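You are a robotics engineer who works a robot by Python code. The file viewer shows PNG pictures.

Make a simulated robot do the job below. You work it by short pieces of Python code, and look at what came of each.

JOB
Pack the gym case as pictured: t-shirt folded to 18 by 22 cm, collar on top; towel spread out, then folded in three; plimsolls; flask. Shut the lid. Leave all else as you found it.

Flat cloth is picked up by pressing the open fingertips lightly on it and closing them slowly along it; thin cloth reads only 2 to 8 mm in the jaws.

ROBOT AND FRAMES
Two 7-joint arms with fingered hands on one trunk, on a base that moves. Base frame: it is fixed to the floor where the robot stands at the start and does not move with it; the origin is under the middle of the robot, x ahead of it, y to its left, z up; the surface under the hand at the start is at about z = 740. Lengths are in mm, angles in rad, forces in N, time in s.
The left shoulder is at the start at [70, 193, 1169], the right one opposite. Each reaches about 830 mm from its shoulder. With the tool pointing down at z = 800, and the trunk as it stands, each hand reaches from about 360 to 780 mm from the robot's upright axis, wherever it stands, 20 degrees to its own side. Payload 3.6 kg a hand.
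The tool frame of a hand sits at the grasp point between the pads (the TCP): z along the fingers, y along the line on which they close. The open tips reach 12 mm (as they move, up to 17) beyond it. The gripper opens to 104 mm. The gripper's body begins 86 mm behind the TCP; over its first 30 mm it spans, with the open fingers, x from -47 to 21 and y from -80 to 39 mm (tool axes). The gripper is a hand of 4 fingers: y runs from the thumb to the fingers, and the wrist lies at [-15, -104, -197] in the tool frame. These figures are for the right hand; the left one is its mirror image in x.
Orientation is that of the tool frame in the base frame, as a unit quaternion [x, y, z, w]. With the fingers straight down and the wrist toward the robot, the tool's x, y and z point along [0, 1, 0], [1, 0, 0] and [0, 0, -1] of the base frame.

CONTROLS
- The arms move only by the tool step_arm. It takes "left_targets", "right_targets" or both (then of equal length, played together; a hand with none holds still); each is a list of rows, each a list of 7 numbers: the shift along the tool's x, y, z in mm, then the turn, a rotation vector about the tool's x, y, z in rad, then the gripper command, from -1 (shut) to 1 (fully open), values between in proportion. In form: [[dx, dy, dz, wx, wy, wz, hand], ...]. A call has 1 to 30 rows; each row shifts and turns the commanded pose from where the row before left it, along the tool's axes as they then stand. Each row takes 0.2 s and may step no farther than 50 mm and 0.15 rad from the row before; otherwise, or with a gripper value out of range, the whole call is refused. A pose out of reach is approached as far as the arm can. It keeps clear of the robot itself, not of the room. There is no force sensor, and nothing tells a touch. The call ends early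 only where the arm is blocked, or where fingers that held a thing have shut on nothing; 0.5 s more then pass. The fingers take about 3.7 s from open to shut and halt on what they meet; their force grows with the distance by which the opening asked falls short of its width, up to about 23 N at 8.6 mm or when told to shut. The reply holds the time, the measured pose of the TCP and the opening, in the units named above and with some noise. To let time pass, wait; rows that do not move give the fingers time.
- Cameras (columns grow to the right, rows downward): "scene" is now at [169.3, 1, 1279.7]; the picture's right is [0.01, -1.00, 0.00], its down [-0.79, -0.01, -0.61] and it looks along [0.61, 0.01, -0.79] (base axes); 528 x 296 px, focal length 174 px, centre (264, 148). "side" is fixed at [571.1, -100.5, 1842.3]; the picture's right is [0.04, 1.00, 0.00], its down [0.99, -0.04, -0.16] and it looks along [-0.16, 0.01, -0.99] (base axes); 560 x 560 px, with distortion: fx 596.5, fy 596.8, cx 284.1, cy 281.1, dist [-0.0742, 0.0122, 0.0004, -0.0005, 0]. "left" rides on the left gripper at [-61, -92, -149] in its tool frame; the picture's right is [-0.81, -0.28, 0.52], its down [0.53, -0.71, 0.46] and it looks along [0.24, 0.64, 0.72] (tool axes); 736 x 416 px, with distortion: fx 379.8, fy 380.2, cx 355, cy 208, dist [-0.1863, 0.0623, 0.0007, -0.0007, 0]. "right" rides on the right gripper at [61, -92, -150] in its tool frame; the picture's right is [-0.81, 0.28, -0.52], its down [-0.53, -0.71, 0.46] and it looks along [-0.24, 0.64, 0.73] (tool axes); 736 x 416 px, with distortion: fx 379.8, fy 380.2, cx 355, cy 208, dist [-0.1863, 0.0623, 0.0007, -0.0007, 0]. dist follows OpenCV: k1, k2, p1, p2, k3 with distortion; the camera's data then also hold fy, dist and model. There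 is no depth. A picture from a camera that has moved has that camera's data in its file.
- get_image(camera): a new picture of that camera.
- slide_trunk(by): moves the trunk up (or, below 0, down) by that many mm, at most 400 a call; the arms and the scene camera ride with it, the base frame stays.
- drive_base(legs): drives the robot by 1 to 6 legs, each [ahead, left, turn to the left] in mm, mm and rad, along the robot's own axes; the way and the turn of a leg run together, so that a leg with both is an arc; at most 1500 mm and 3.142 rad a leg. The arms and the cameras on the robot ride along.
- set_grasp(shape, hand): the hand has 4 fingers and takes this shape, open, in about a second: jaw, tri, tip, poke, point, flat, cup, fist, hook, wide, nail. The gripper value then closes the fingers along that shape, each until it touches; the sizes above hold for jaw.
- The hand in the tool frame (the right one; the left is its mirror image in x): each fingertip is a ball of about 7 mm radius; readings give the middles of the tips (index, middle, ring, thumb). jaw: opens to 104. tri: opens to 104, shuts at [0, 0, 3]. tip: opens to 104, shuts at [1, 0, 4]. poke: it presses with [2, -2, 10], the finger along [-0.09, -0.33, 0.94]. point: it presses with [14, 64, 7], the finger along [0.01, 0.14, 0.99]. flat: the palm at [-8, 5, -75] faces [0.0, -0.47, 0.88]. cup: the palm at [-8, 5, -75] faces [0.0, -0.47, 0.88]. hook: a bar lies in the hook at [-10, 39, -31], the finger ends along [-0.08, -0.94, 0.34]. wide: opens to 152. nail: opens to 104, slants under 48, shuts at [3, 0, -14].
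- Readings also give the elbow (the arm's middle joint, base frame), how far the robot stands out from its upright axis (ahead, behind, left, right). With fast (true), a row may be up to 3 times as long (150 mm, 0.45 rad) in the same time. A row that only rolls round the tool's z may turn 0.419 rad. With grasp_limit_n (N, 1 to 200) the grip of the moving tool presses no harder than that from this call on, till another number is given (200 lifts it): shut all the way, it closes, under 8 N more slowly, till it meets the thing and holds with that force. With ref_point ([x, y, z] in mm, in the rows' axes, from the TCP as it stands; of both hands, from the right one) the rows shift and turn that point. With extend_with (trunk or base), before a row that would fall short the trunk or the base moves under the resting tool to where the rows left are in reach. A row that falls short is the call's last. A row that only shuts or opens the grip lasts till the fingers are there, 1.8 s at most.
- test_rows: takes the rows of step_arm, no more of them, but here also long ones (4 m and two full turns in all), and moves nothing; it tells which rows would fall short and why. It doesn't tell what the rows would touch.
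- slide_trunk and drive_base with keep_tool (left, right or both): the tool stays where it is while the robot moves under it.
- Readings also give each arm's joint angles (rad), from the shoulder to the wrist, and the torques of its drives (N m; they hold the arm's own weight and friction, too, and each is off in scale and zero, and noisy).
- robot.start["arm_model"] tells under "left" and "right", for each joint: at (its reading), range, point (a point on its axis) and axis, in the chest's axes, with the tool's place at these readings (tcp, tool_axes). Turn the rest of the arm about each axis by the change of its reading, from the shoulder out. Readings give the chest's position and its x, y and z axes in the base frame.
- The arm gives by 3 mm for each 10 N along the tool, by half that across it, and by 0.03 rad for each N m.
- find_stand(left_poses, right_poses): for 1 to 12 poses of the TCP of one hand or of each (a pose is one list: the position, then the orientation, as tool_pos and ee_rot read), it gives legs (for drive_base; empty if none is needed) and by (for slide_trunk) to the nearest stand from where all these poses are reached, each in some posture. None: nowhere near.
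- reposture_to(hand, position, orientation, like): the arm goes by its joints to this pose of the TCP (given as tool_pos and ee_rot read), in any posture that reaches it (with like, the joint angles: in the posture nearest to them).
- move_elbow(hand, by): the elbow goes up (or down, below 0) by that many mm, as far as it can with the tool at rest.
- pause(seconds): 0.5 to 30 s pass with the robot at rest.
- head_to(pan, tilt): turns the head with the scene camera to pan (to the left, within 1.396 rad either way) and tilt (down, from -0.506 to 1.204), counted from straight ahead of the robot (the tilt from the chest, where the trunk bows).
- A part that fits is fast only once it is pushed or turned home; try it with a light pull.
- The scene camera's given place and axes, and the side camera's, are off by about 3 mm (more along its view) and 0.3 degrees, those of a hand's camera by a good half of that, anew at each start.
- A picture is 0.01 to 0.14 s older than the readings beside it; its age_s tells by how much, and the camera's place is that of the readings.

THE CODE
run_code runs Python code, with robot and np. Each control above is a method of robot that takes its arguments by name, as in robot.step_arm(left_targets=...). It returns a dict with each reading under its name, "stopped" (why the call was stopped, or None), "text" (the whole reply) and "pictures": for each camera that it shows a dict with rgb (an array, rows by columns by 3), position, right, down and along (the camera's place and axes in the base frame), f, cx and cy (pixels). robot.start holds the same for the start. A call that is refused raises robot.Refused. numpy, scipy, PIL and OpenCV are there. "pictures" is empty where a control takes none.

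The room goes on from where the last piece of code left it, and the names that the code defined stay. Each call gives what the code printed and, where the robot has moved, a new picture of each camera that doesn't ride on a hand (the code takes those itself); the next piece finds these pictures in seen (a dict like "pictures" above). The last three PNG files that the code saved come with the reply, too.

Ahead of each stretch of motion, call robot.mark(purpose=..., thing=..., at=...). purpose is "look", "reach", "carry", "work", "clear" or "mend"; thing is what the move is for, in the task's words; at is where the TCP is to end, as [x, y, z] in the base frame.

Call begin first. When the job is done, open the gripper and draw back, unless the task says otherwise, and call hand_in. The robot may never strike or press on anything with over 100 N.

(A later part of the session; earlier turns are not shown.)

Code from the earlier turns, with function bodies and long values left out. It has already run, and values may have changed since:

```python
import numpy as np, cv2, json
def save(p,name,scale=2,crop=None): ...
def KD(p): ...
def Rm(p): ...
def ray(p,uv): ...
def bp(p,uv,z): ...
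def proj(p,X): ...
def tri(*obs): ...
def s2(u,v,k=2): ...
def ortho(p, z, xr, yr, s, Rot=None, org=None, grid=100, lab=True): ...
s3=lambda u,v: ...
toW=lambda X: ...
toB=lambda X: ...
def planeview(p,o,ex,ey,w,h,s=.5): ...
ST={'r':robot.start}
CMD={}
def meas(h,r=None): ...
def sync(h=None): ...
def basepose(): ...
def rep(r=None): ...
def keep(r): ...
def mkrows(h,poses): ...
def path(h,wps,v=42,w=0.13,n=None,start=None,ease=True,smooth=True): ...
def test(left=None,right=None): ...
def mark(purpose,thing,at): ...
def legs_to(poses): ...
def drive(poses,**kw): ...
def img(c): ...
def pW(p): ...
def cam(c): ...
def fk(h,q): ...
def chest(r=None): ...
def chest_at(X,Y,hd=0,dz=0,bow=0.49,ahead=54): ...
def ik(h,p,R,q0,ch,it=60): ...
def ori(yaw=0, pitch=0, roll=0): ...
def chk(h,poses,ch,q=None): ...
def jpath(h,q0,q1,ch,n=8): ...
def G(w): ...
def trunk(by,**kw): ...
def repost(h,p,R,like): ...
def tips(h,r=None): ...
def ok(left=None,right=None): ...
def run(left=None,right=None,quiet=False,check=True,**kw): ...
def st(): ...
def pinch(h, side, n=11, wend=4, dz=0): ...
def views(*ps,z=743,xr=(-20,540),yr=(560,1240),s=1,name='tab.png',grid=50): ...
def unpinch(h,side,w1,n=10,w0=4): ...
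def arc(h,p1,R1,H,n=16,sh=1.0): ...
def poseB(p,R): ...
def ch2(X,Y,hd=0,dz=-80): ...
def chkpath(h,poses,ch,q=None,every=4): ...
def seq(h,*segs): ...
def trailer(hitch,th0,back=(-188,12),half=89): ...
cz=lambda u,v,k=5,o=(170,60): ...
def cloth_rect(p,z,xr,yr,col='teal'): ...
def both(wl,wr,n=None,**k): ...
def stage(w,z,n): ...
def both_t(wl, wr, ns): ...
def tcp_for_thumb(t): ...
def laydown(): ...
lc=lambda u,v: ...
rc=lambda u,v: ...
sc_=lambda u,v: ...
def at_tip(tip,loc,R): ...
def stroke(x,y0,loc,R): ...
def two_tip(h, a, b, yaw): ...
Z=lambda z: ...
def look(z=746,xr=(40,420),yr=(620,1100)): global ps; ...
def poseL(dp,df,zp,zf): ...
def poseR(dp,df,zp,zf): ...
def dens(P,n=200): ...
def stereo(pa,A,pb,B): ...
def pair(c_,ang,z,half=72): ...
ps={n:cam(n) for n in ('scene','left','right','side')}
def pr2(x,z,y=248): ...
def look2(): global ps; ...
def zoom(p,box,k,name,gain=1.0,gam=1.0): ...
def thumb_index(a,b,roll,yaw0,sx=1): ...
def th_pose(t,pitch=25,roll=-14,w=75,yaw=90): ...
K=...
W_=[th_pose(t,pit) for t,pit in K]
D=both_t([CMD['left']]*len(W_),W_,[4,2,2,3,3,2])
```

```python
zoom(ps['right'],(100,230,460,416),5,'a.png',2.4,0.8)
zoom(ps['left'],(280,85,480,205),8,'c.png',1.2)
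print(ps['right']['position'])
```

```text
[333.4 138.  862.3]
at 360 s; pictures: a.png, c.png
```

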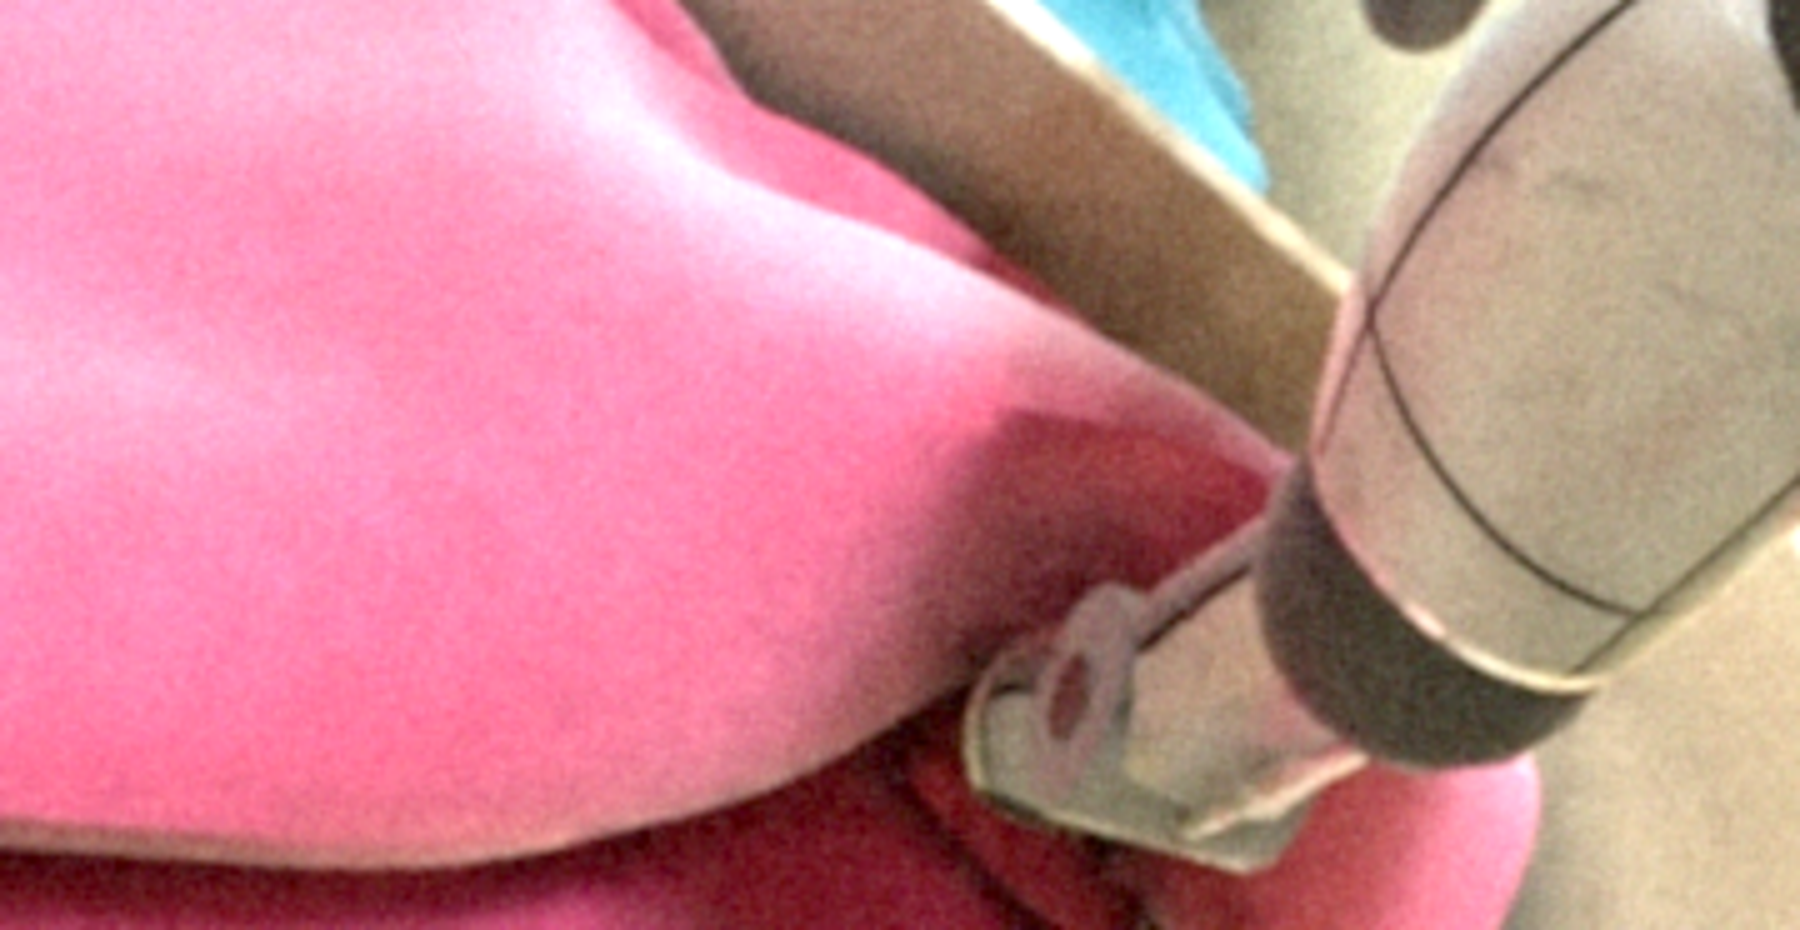

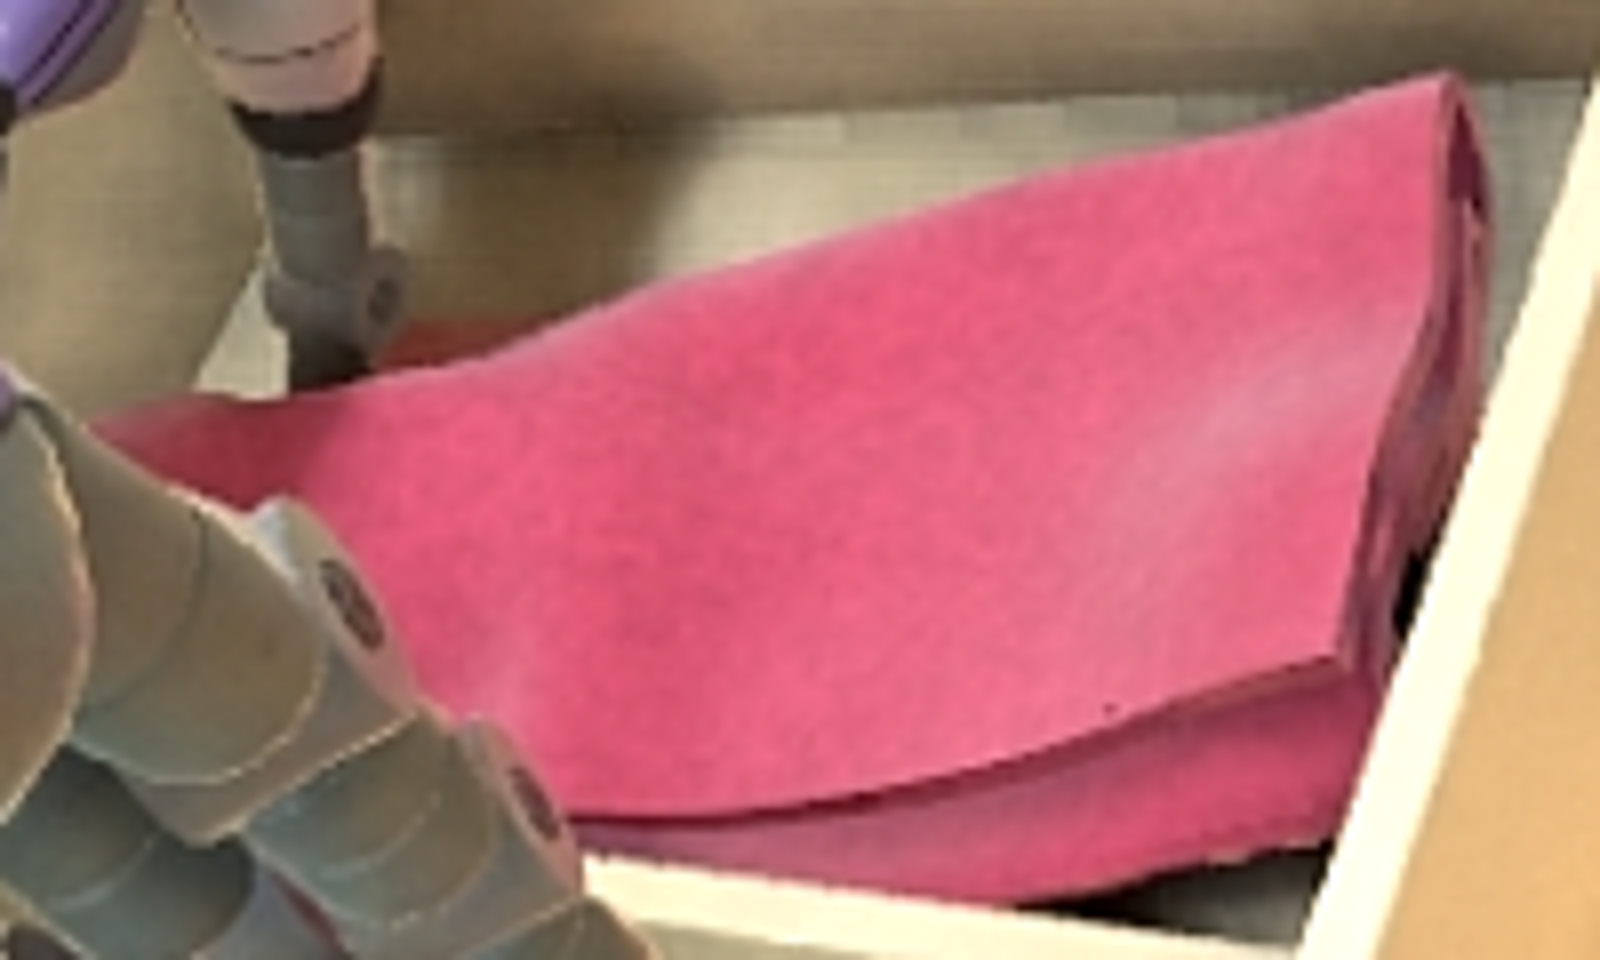

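```python
t0=(430,248,773)
W_=[th_pose(t0,24,-12,42),th_pose(t0,6,-9,30),th_pose((430,248,771),0,-8,10)]
p_,R_,_=th_pose((430,248,771),0,-8,8); W_.append((p_,R_,-1)); W_.append((p_,R_,-1))
W_+=[(p_+[-2,-8,20],R_,-1),(p_+[-4,-26,52],R_,-1)]
D=both_t([CMD['left']]*len(W_),W_,[6,4,4,2,2,2,3])
run(right=D['right']); look2(); zoom(ps['scene'],(255,112,310,180),14,'c.png',1.1); st()
```

```text
t 365.0 stopped: None
left [199.8 419.8 900.3] cmd-meas [ 0.2  0.2 -0.3] rot err 0.003 w 81.0 elbow [-73. 651. 960.]
right [426.2 233.  826.5] cmd-meas [-0.6  0.5 -0.8] rot err 0.005 w 10.1 elbow [177.4 -36.4 992. ]
left tips [[-5.7, 47.1, 4.4], [10.9, 47.2, 4.6], [26.8, 47.8, 0.1], [0.4, -47.5, 3.6]] 
  W [[229.0, 382.4, 896.0], [240.9, 394.0, 895.8], [252.5, 404.8, 900.3], [166.6, 453.7, 896.6]] tau [9.46, 5.41, 6.48, 1.27, -0.29, 0.47, 0.05]
right tips [[6.6, 13.8, 5.2], [-11.9, 12.6, 4.4], [-27.3, 10.0, 0.5], [0.8, -9.0, 1.8]] 
  W [[420.4, 246.9, 820.4], [438.6, 245.6, 823.9], [453.3, 243.0, 829.9], [425.6, 224.1, 824.6]] tau [17.34, 1.83, 5.16, 3.61, 0.54, 0.41, -0.02]
at 365 s; pictures: scene, side, wr.png, tab.png, c.png
```

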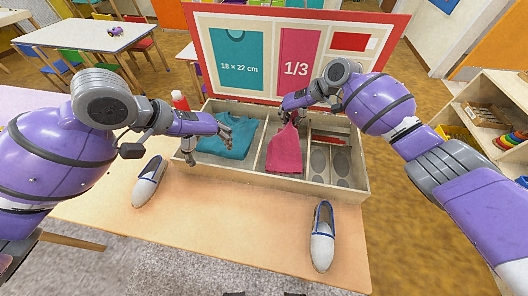

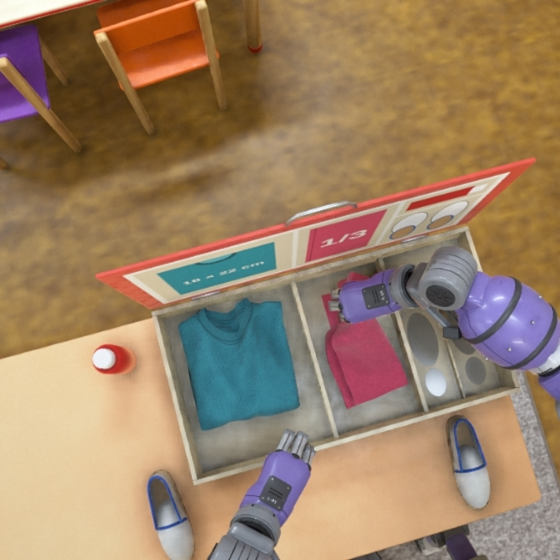

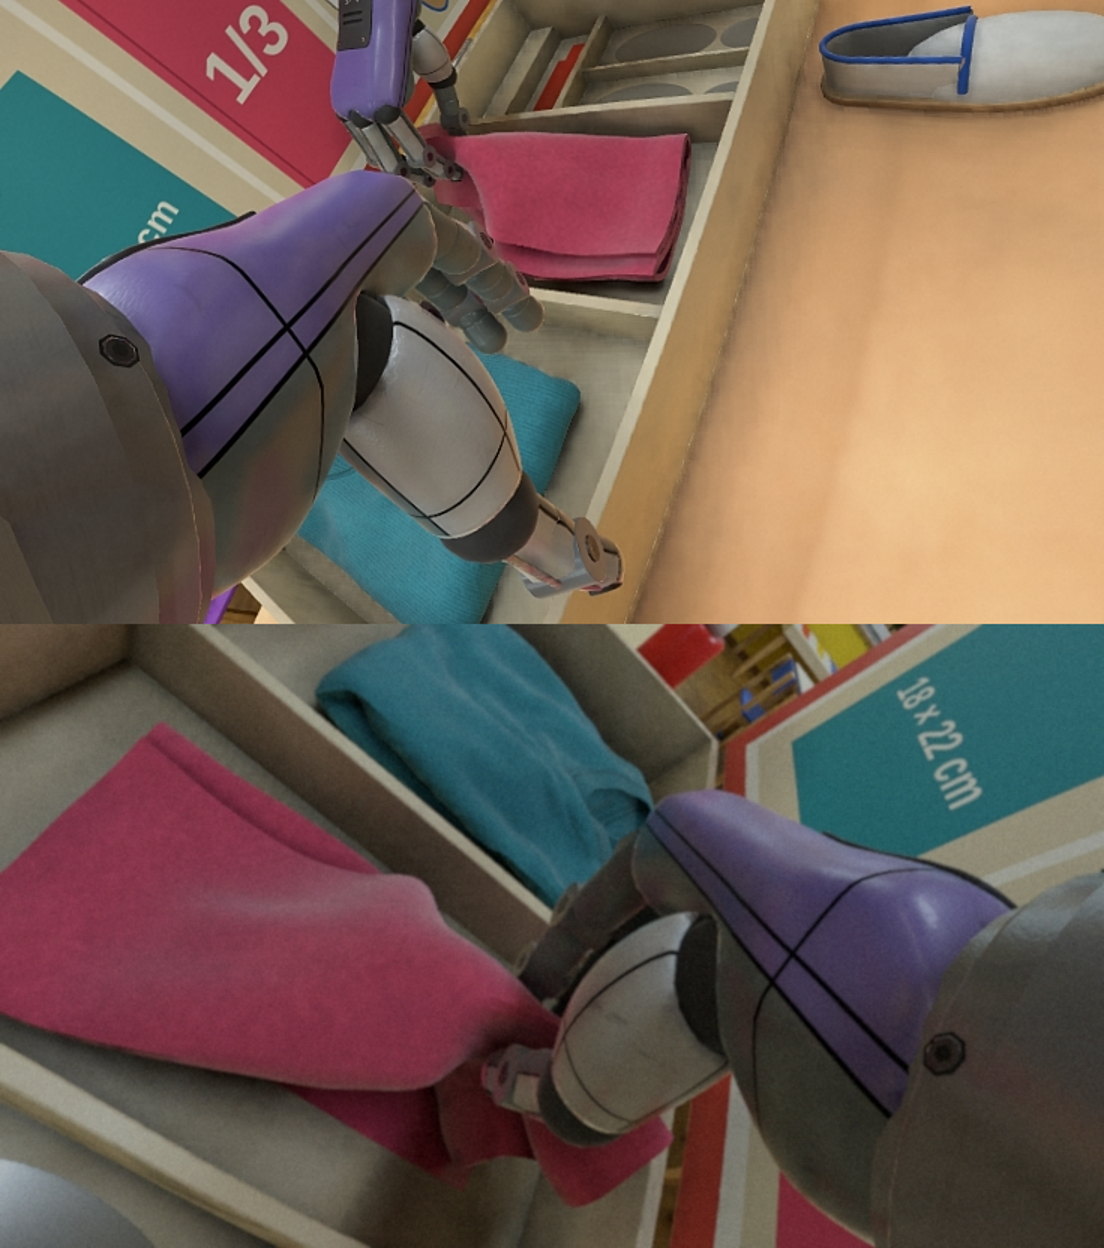

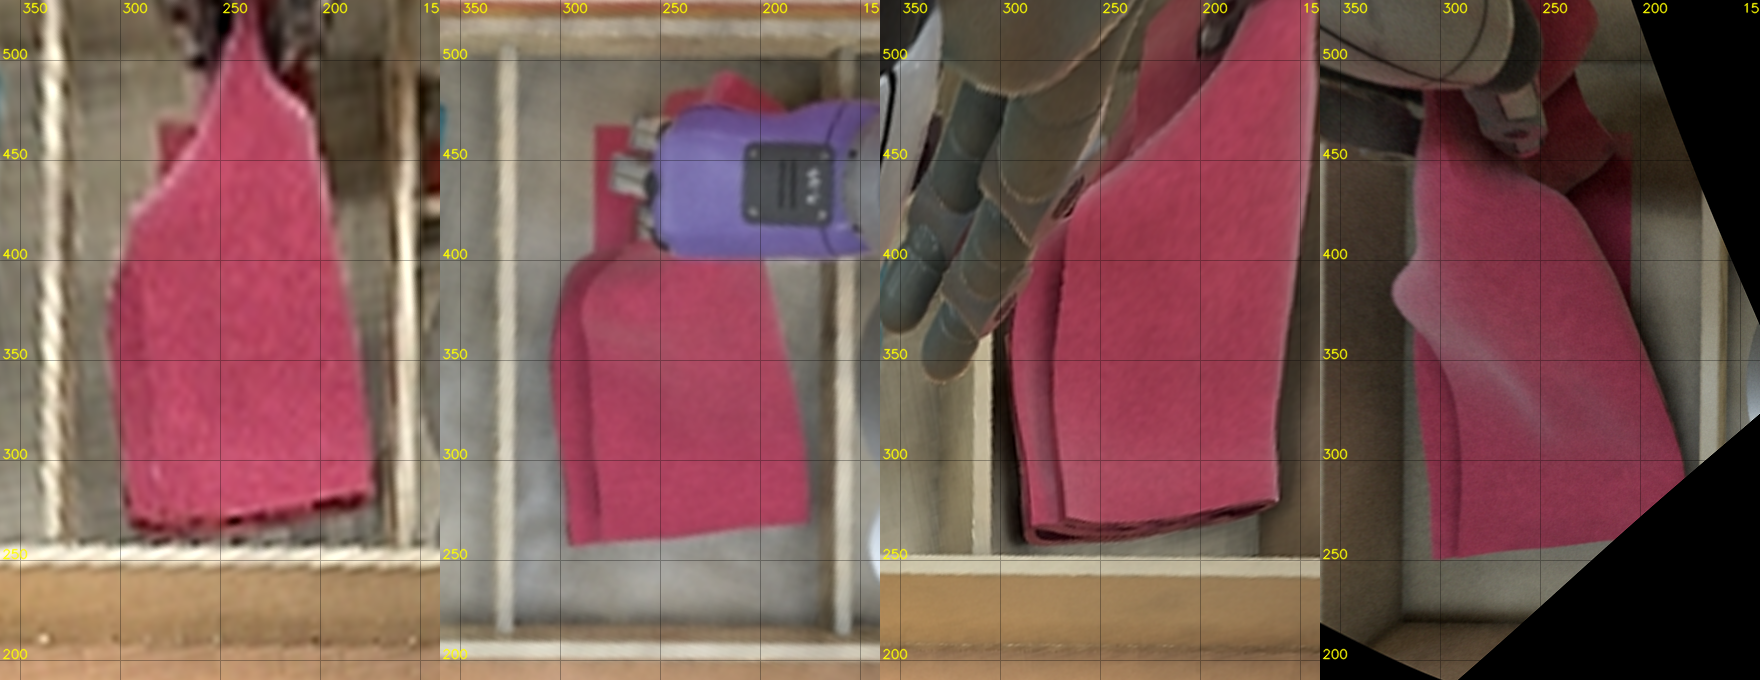

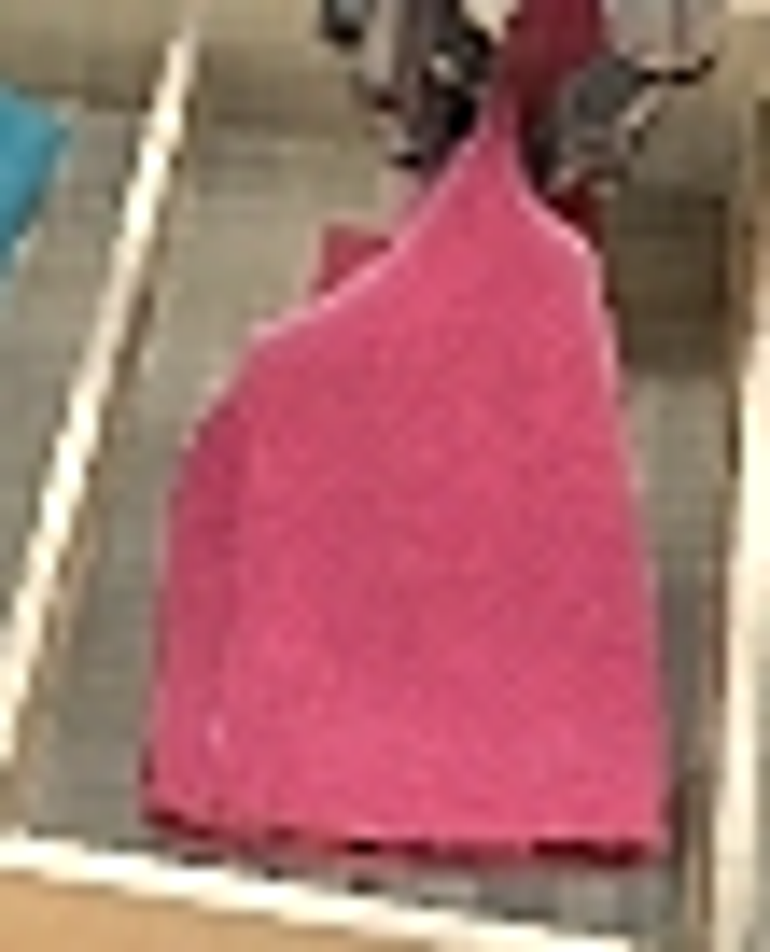

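```python
zoom(ps['right'],(250,230,490,416),6,'a.png',2.2,0.85)
zoom(ps['side'],(315,255,405,345),12,'b.png',1.2)
zoom(ps['left'],(250,60,380,170),9,'c.png',1.2)
print(ps['right']['position'])
```

```text
[344.  141.2 964.8]
at 365 s; pictures: a.png, b.png, c.png
```

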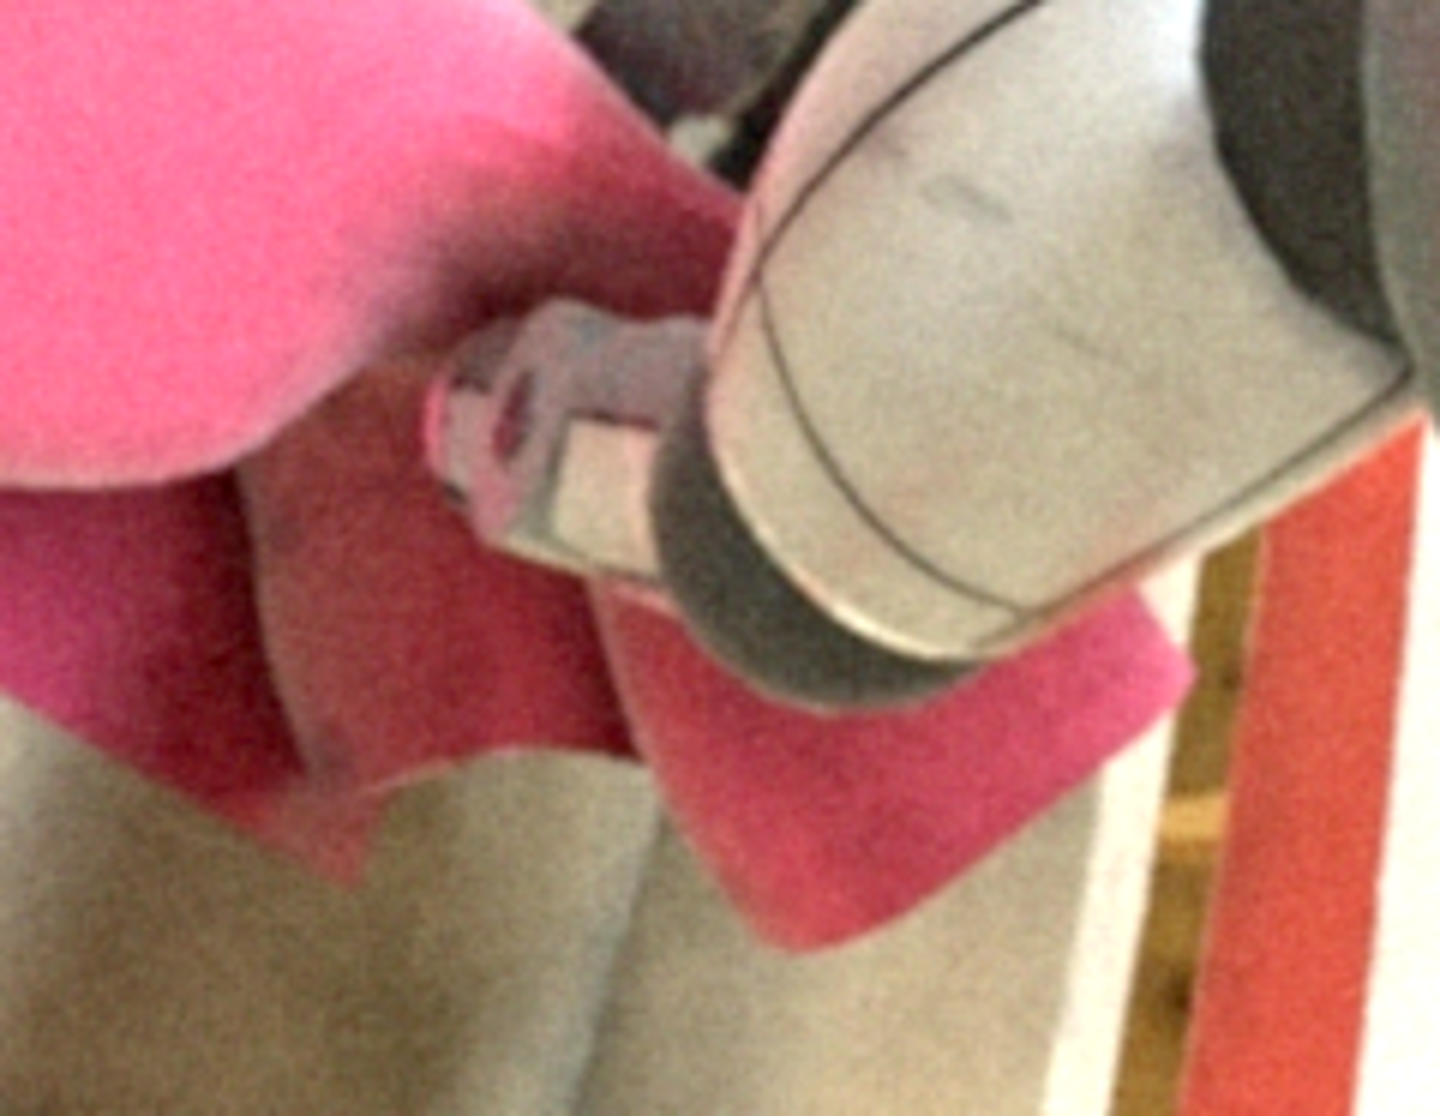

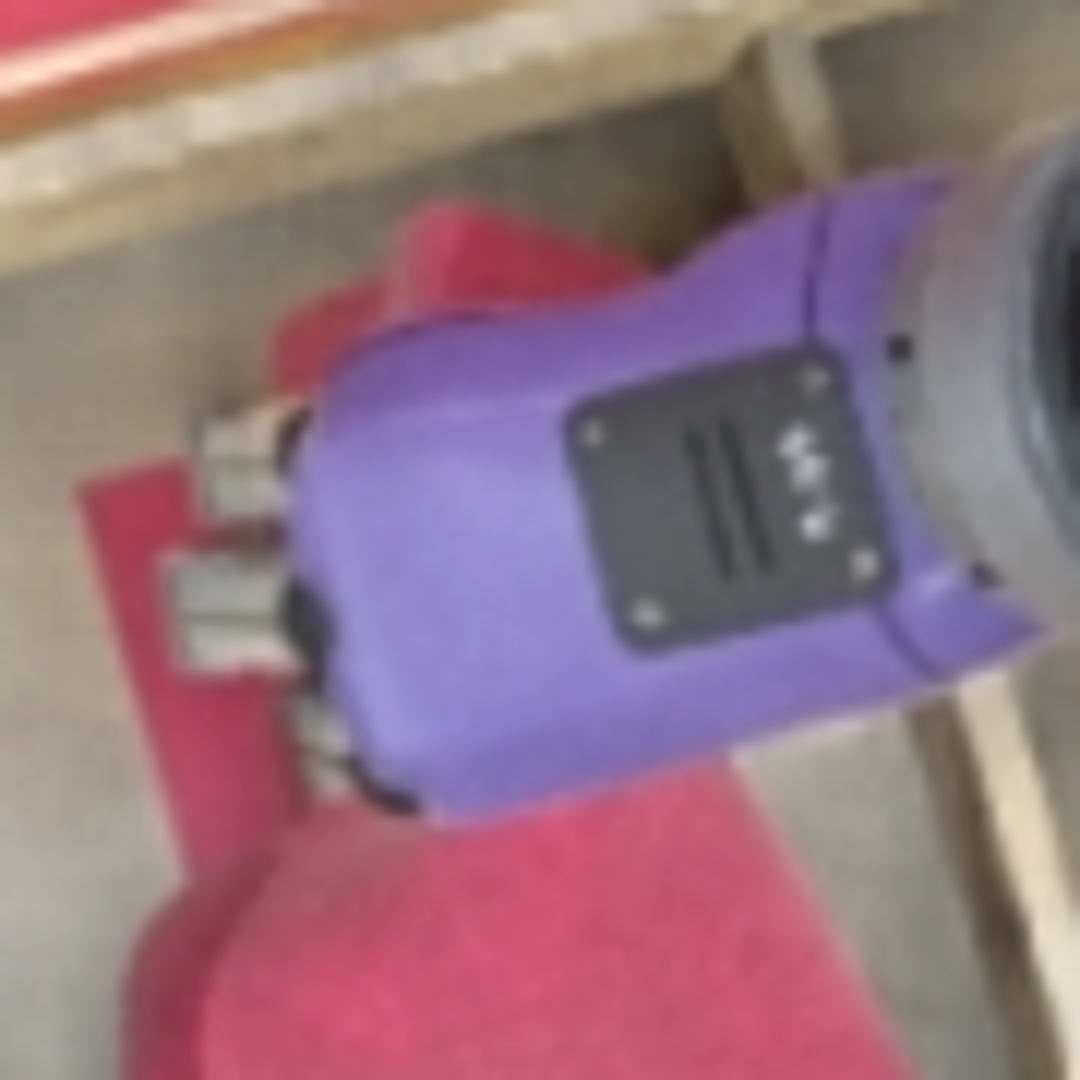

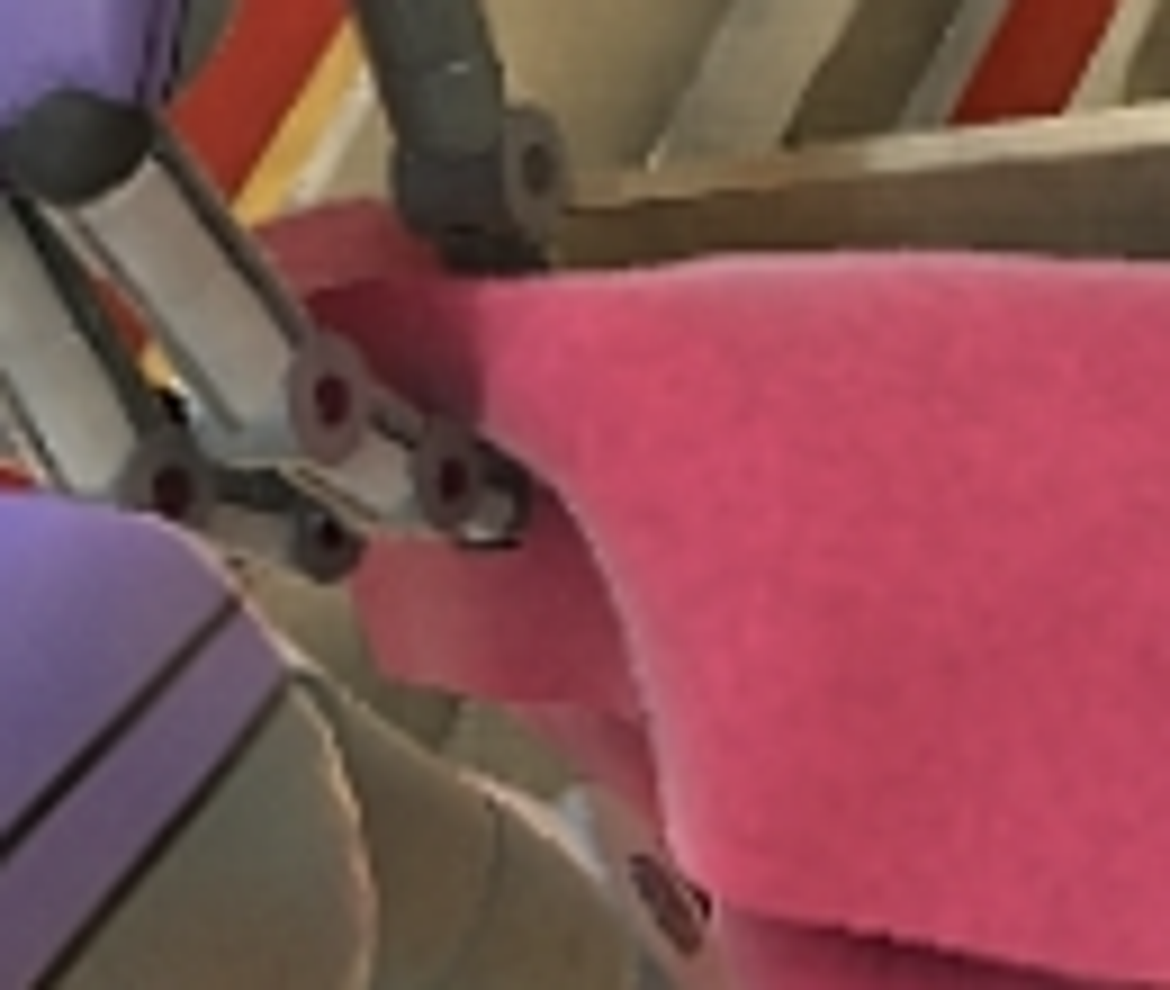

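```python
rc=lambda u,v:(ps['right'],cz(u,v,6,(250,230))); sd_=lambda u,v:(ps['side'],cz(u,v,12,(315,255))); lc=lambda u,v:(ps['left'],cz(u,v,9,(250,60)))
print('apex',tri(rc(1192,670),sd_(450,205)))
print('right corner',tri(rc(800,950),sd_(680,285)))
for z in (790,805,820): print(bp(*rc(800,950),z).round())
print('left lower',tri(lc(385,680),sd_(278,325)))
for uv in [(310,795),(520,748),(640,762)]: print(uv,[bp(*rc(*uv),z).round() for z in (752,765)])
```

```text
apex (array([482.5, 227.4, 841.3]), [array([-1.3, -2.7]), array([ 0.5, -0.8])])
right corner (array([464.3, 196.2, 822. ]), [array([-0.6, -1.5]), array([ 0.2, -0.4])])
[492. 208. 790.]
[479. 202. 805.]
[467. 196. 820.]
left lower (array([479.1, 247.6, 778.3]), [array([-0.6,  0.8]), array([0.7, 0.1])])
(310, 795) [array([455., 211., 752.]), array([448., 207., 765.])]
(520, 748) [array([478., 227., 752.]), array([470., 222., 765.])]
(640, 762) [array([494., 233., 752.]), array([485., 227., 765.])]
at 365 s; pictures: none, as the robot has not moved
```

```python
R_=CMD['right'][1]
W_=[((424,255,848),R_),((423,298,848),R_),((423,298,830),R_),((424,266,800),ori(90,3,-8)),((424,240,783),ori(90,5,-8)),((424,226,775),ori(90,5,-8))]
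D=both_t([CMD['left']]*len(W_),W_,[2,3,2,3,2,2])
run(right=D['right']); look2(); zoom(ps['scene'],(255,112,310,180),14,'c.png',1.1); st()
```

```text
t 368.2 stopped: None
left [199.7 419.9 900.3] cmd-meas [ 0.3  0.1 -0.3] rot err 0.003 w 81.0 elbow [-73. 651. 961.]
right [423.7 225.8 776.2] cmd-meas [ 0.3  0.2 -1.2] rot err 0.008 w 9.4 elbow [160.7 -41.7 968. ]
left tips [[-5.7, 47.1, 4.4], [10.9, 47.2, 4.6], [26.8, 47.8, 0.1], [0.4, -47.5, 3.6]] 
  W [[229.0, 382.5, 896.0], [240.8, 394.1, 895.8], [252.5, 404.9, 900.3], [166.5, 453.8, 896.6]] tau [9.25, 6.33, 5.99, 1.74, -0.26, 0.44, 0.02]
right tips [[5.2, 14.5, 5.6], [-11.2, 12.7, 4.0], [-27.9, 9.1, 0.5], [0.8, -9.0, 1.8]] 
  W [[419.3, 240.8, 771.2], [435.3, 238.7, 775.0], [451.4, 234.7, 780.6], [423.2, 217.0, 773.5]] tau [15.72, 2.64, 4.1, 3.87, 0.48, 0.26, -0.02]
at 369 s; pictures: scene, side, wr.png, tab.png, c.png
```

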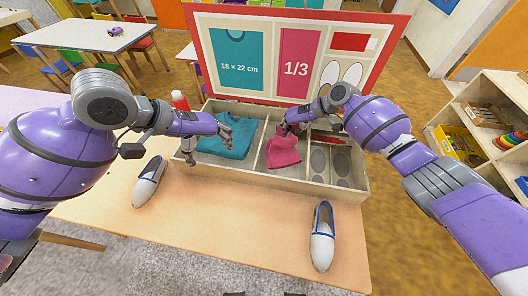

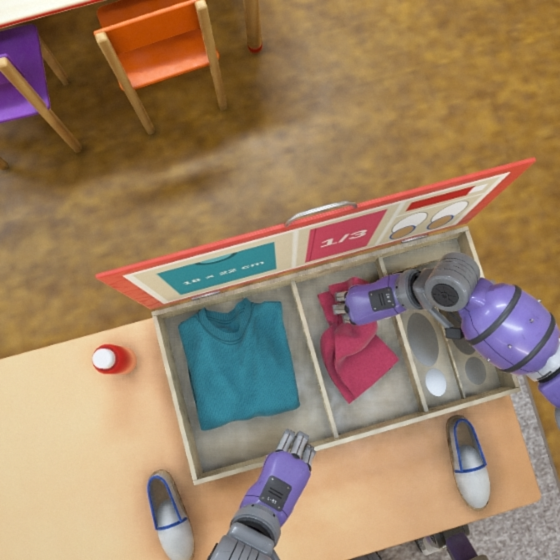

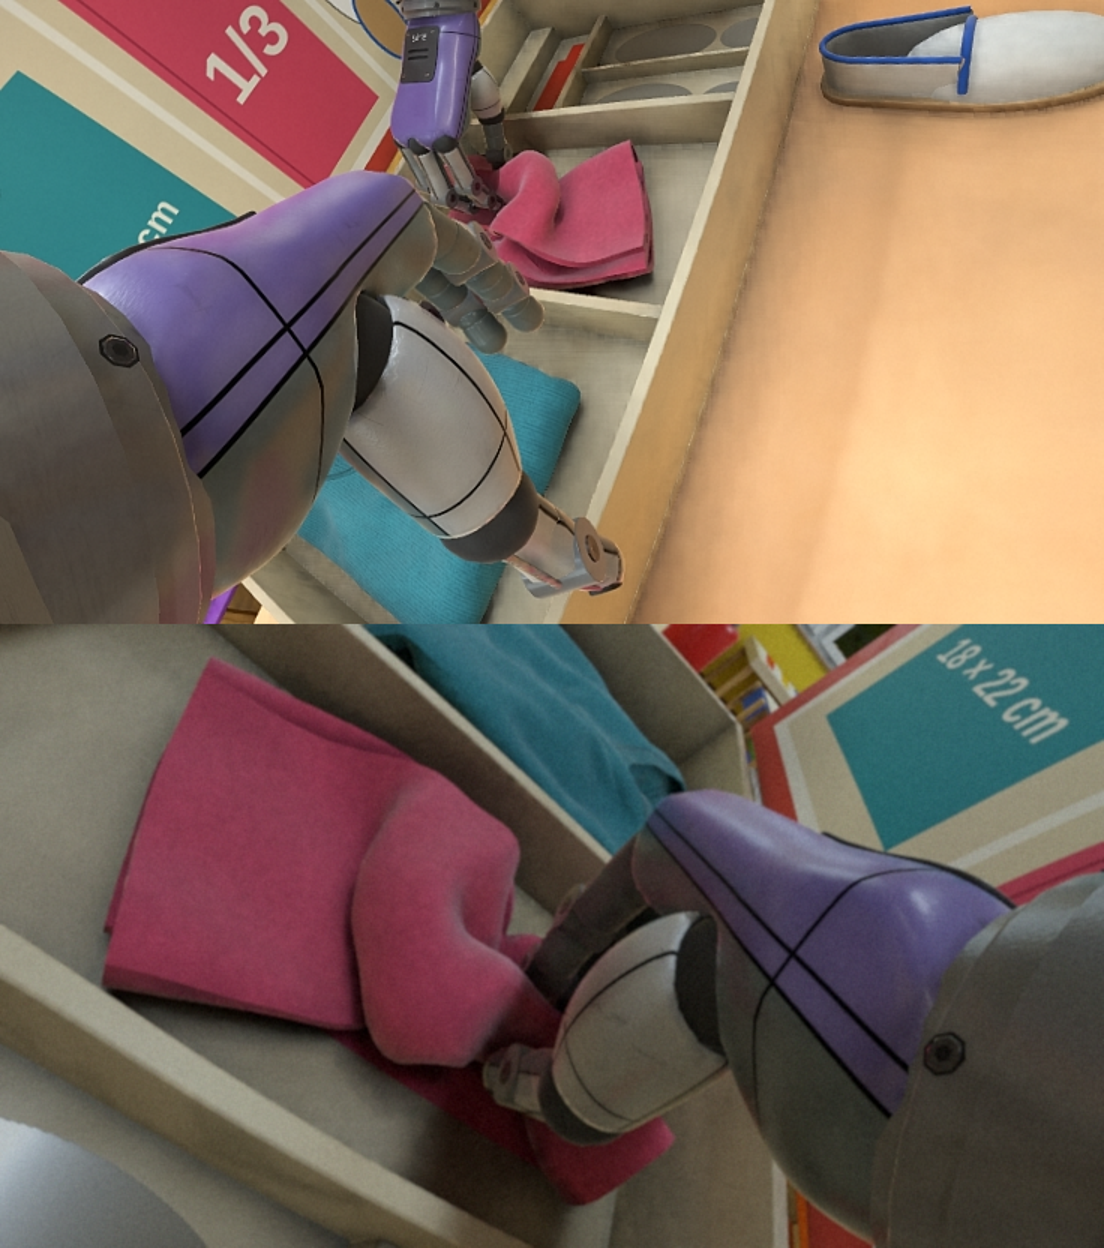

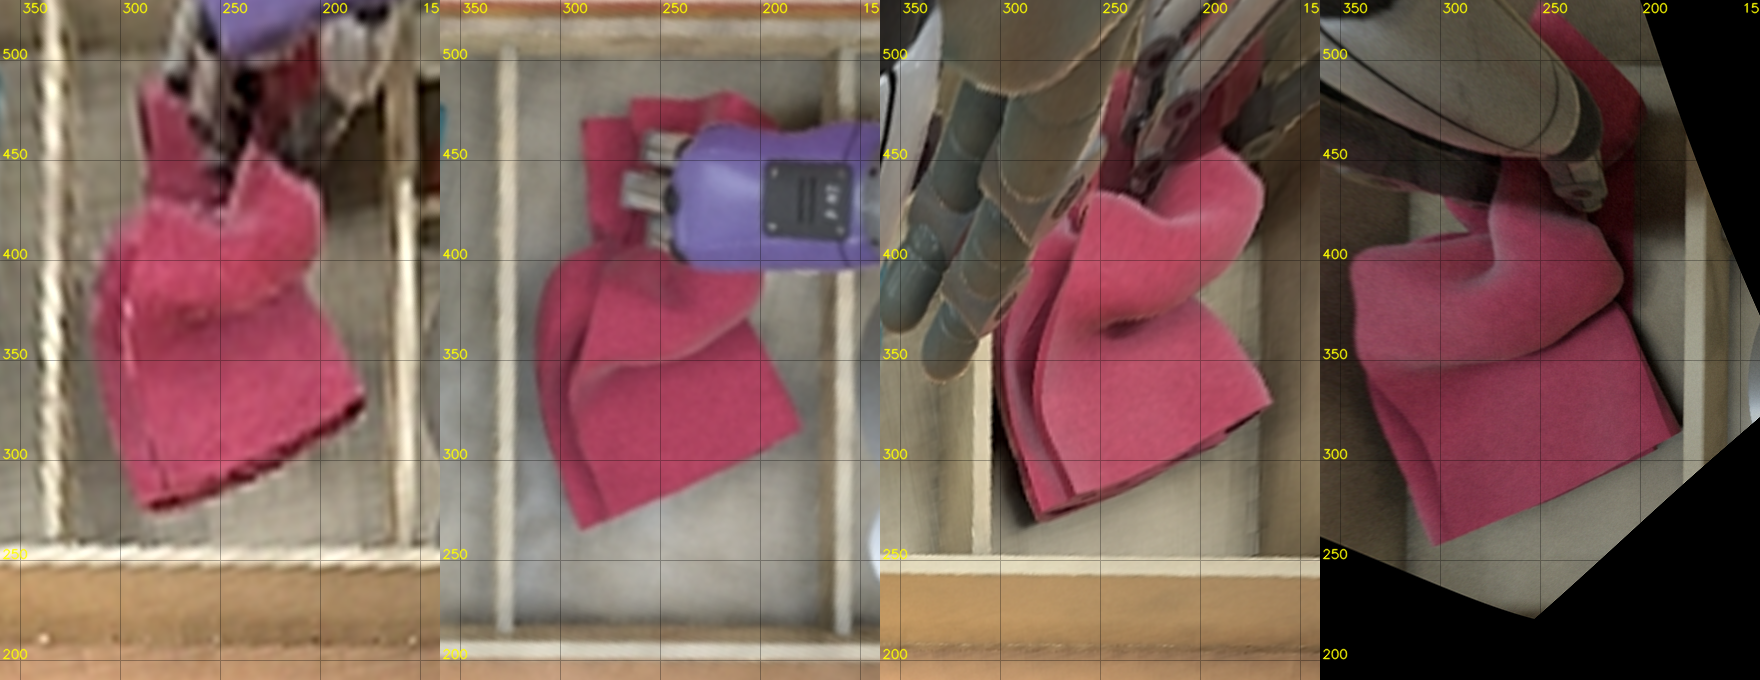

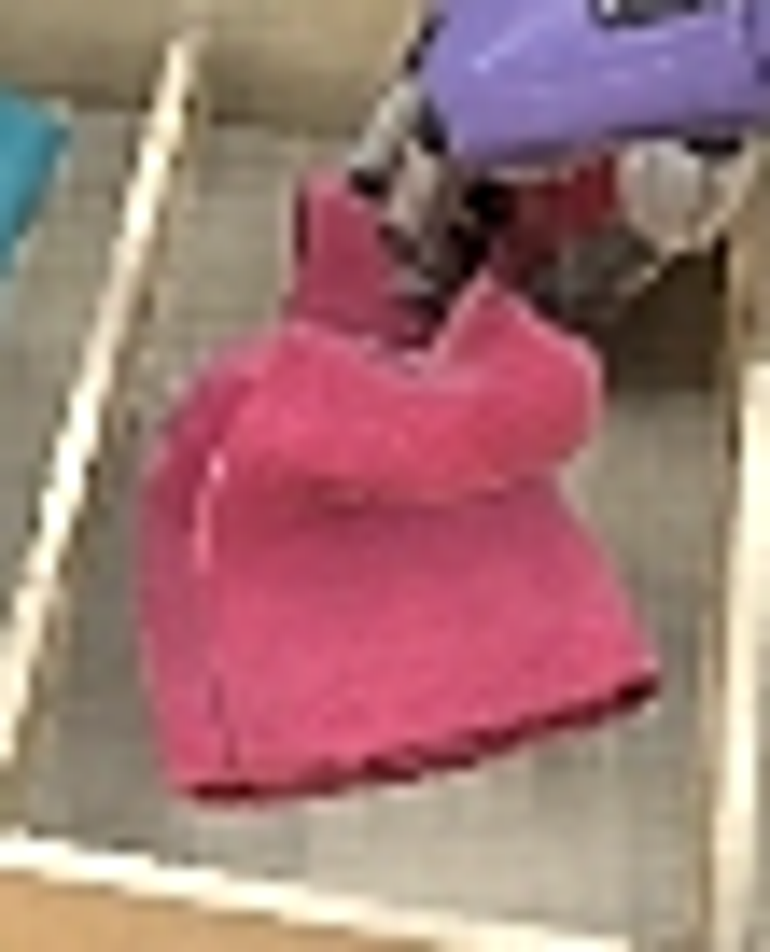

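```python
def flat2(c_,z,yaw,w=48): return two_tip('left',np.r_[np.array(c_)-(w+14.8)/2*np.array([np.cos(np.radians(yaw)),np.sin(np.radians(yaw))]),z],np.r_[np.array(c_)+(w+14.8)/2*np.array([np.cos(np.radians(yaw)),np.sin(np.radians(yaw))]),z],yaw)
mark('mend','towel, draw the ruck out',(266,247,769))
W_=[flat2((285,270),850,-62,52),flat2((305,242),800,-69),flat2((306,241),773,-69),flat2((306,241),765.3,-69),flat2((285,243),765.3,-79),flat2((266,246),765.3,-89)]
D=both_t(W_,[CMD['right']]*len(W_),[6,2,2,2,4,4])
chkpath('left',D['left'],chest(),q=ST['r']['left_joint angles'],every=0)
run(left=D['left']); look2(); zoom(ps['scene'],(255,112,310,180),14,'c.png',1.1); st()
```

```text
left worst margin (np.float64(0.3145727572379484), 0, np.int64(4)) max err 0
t 373.3 stopped: None
left [266.9 245.7 770.6] cmd-meas [-0.9  0.1 -1.7] rot err 0.009 w 47.5 elbow [ 42.2 514.4 926. ]
right [424.4 225.5 776. ] cmd-meas [-0.4  0.5 -1. ] rot err 0.007 w 9.4 elbow [160.9 -40.7 968. ]
left tips [[-6.4, 31.1, 4.0], [10.3, 31.5, 4.2], [28.0, 32.1, 0.0], [0.3, -31.6, 4.0]] 
  W [[261.1, 214.4, 766.8], [277.8, 214.3, 766.8], [295.5, 214.1, 771.1], [266.7, 277.2, 766.3]] tau [11.28, 2.24, 4.65, 1.56, 0.08, -0.16, 0.04]
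right tips [[5.2, 14.5, 5.6], [-11.2, 12.7, 4.0], [-27.9, 9.1, 0.5], [0.8, -9.0, 1.8]] 
  W [[420.0, 240.4, 771.0], [436.0, 238.4, 774.8], [452.0, 234.3, 780.3], [423.9, 216.7, 773.3]] tau [15.79, 2.21, 4.24, 4.19, 0.48, 0.35, 0.0]
at 373 s; pictures: scene, side, wr.png, tab.png, c.png
```

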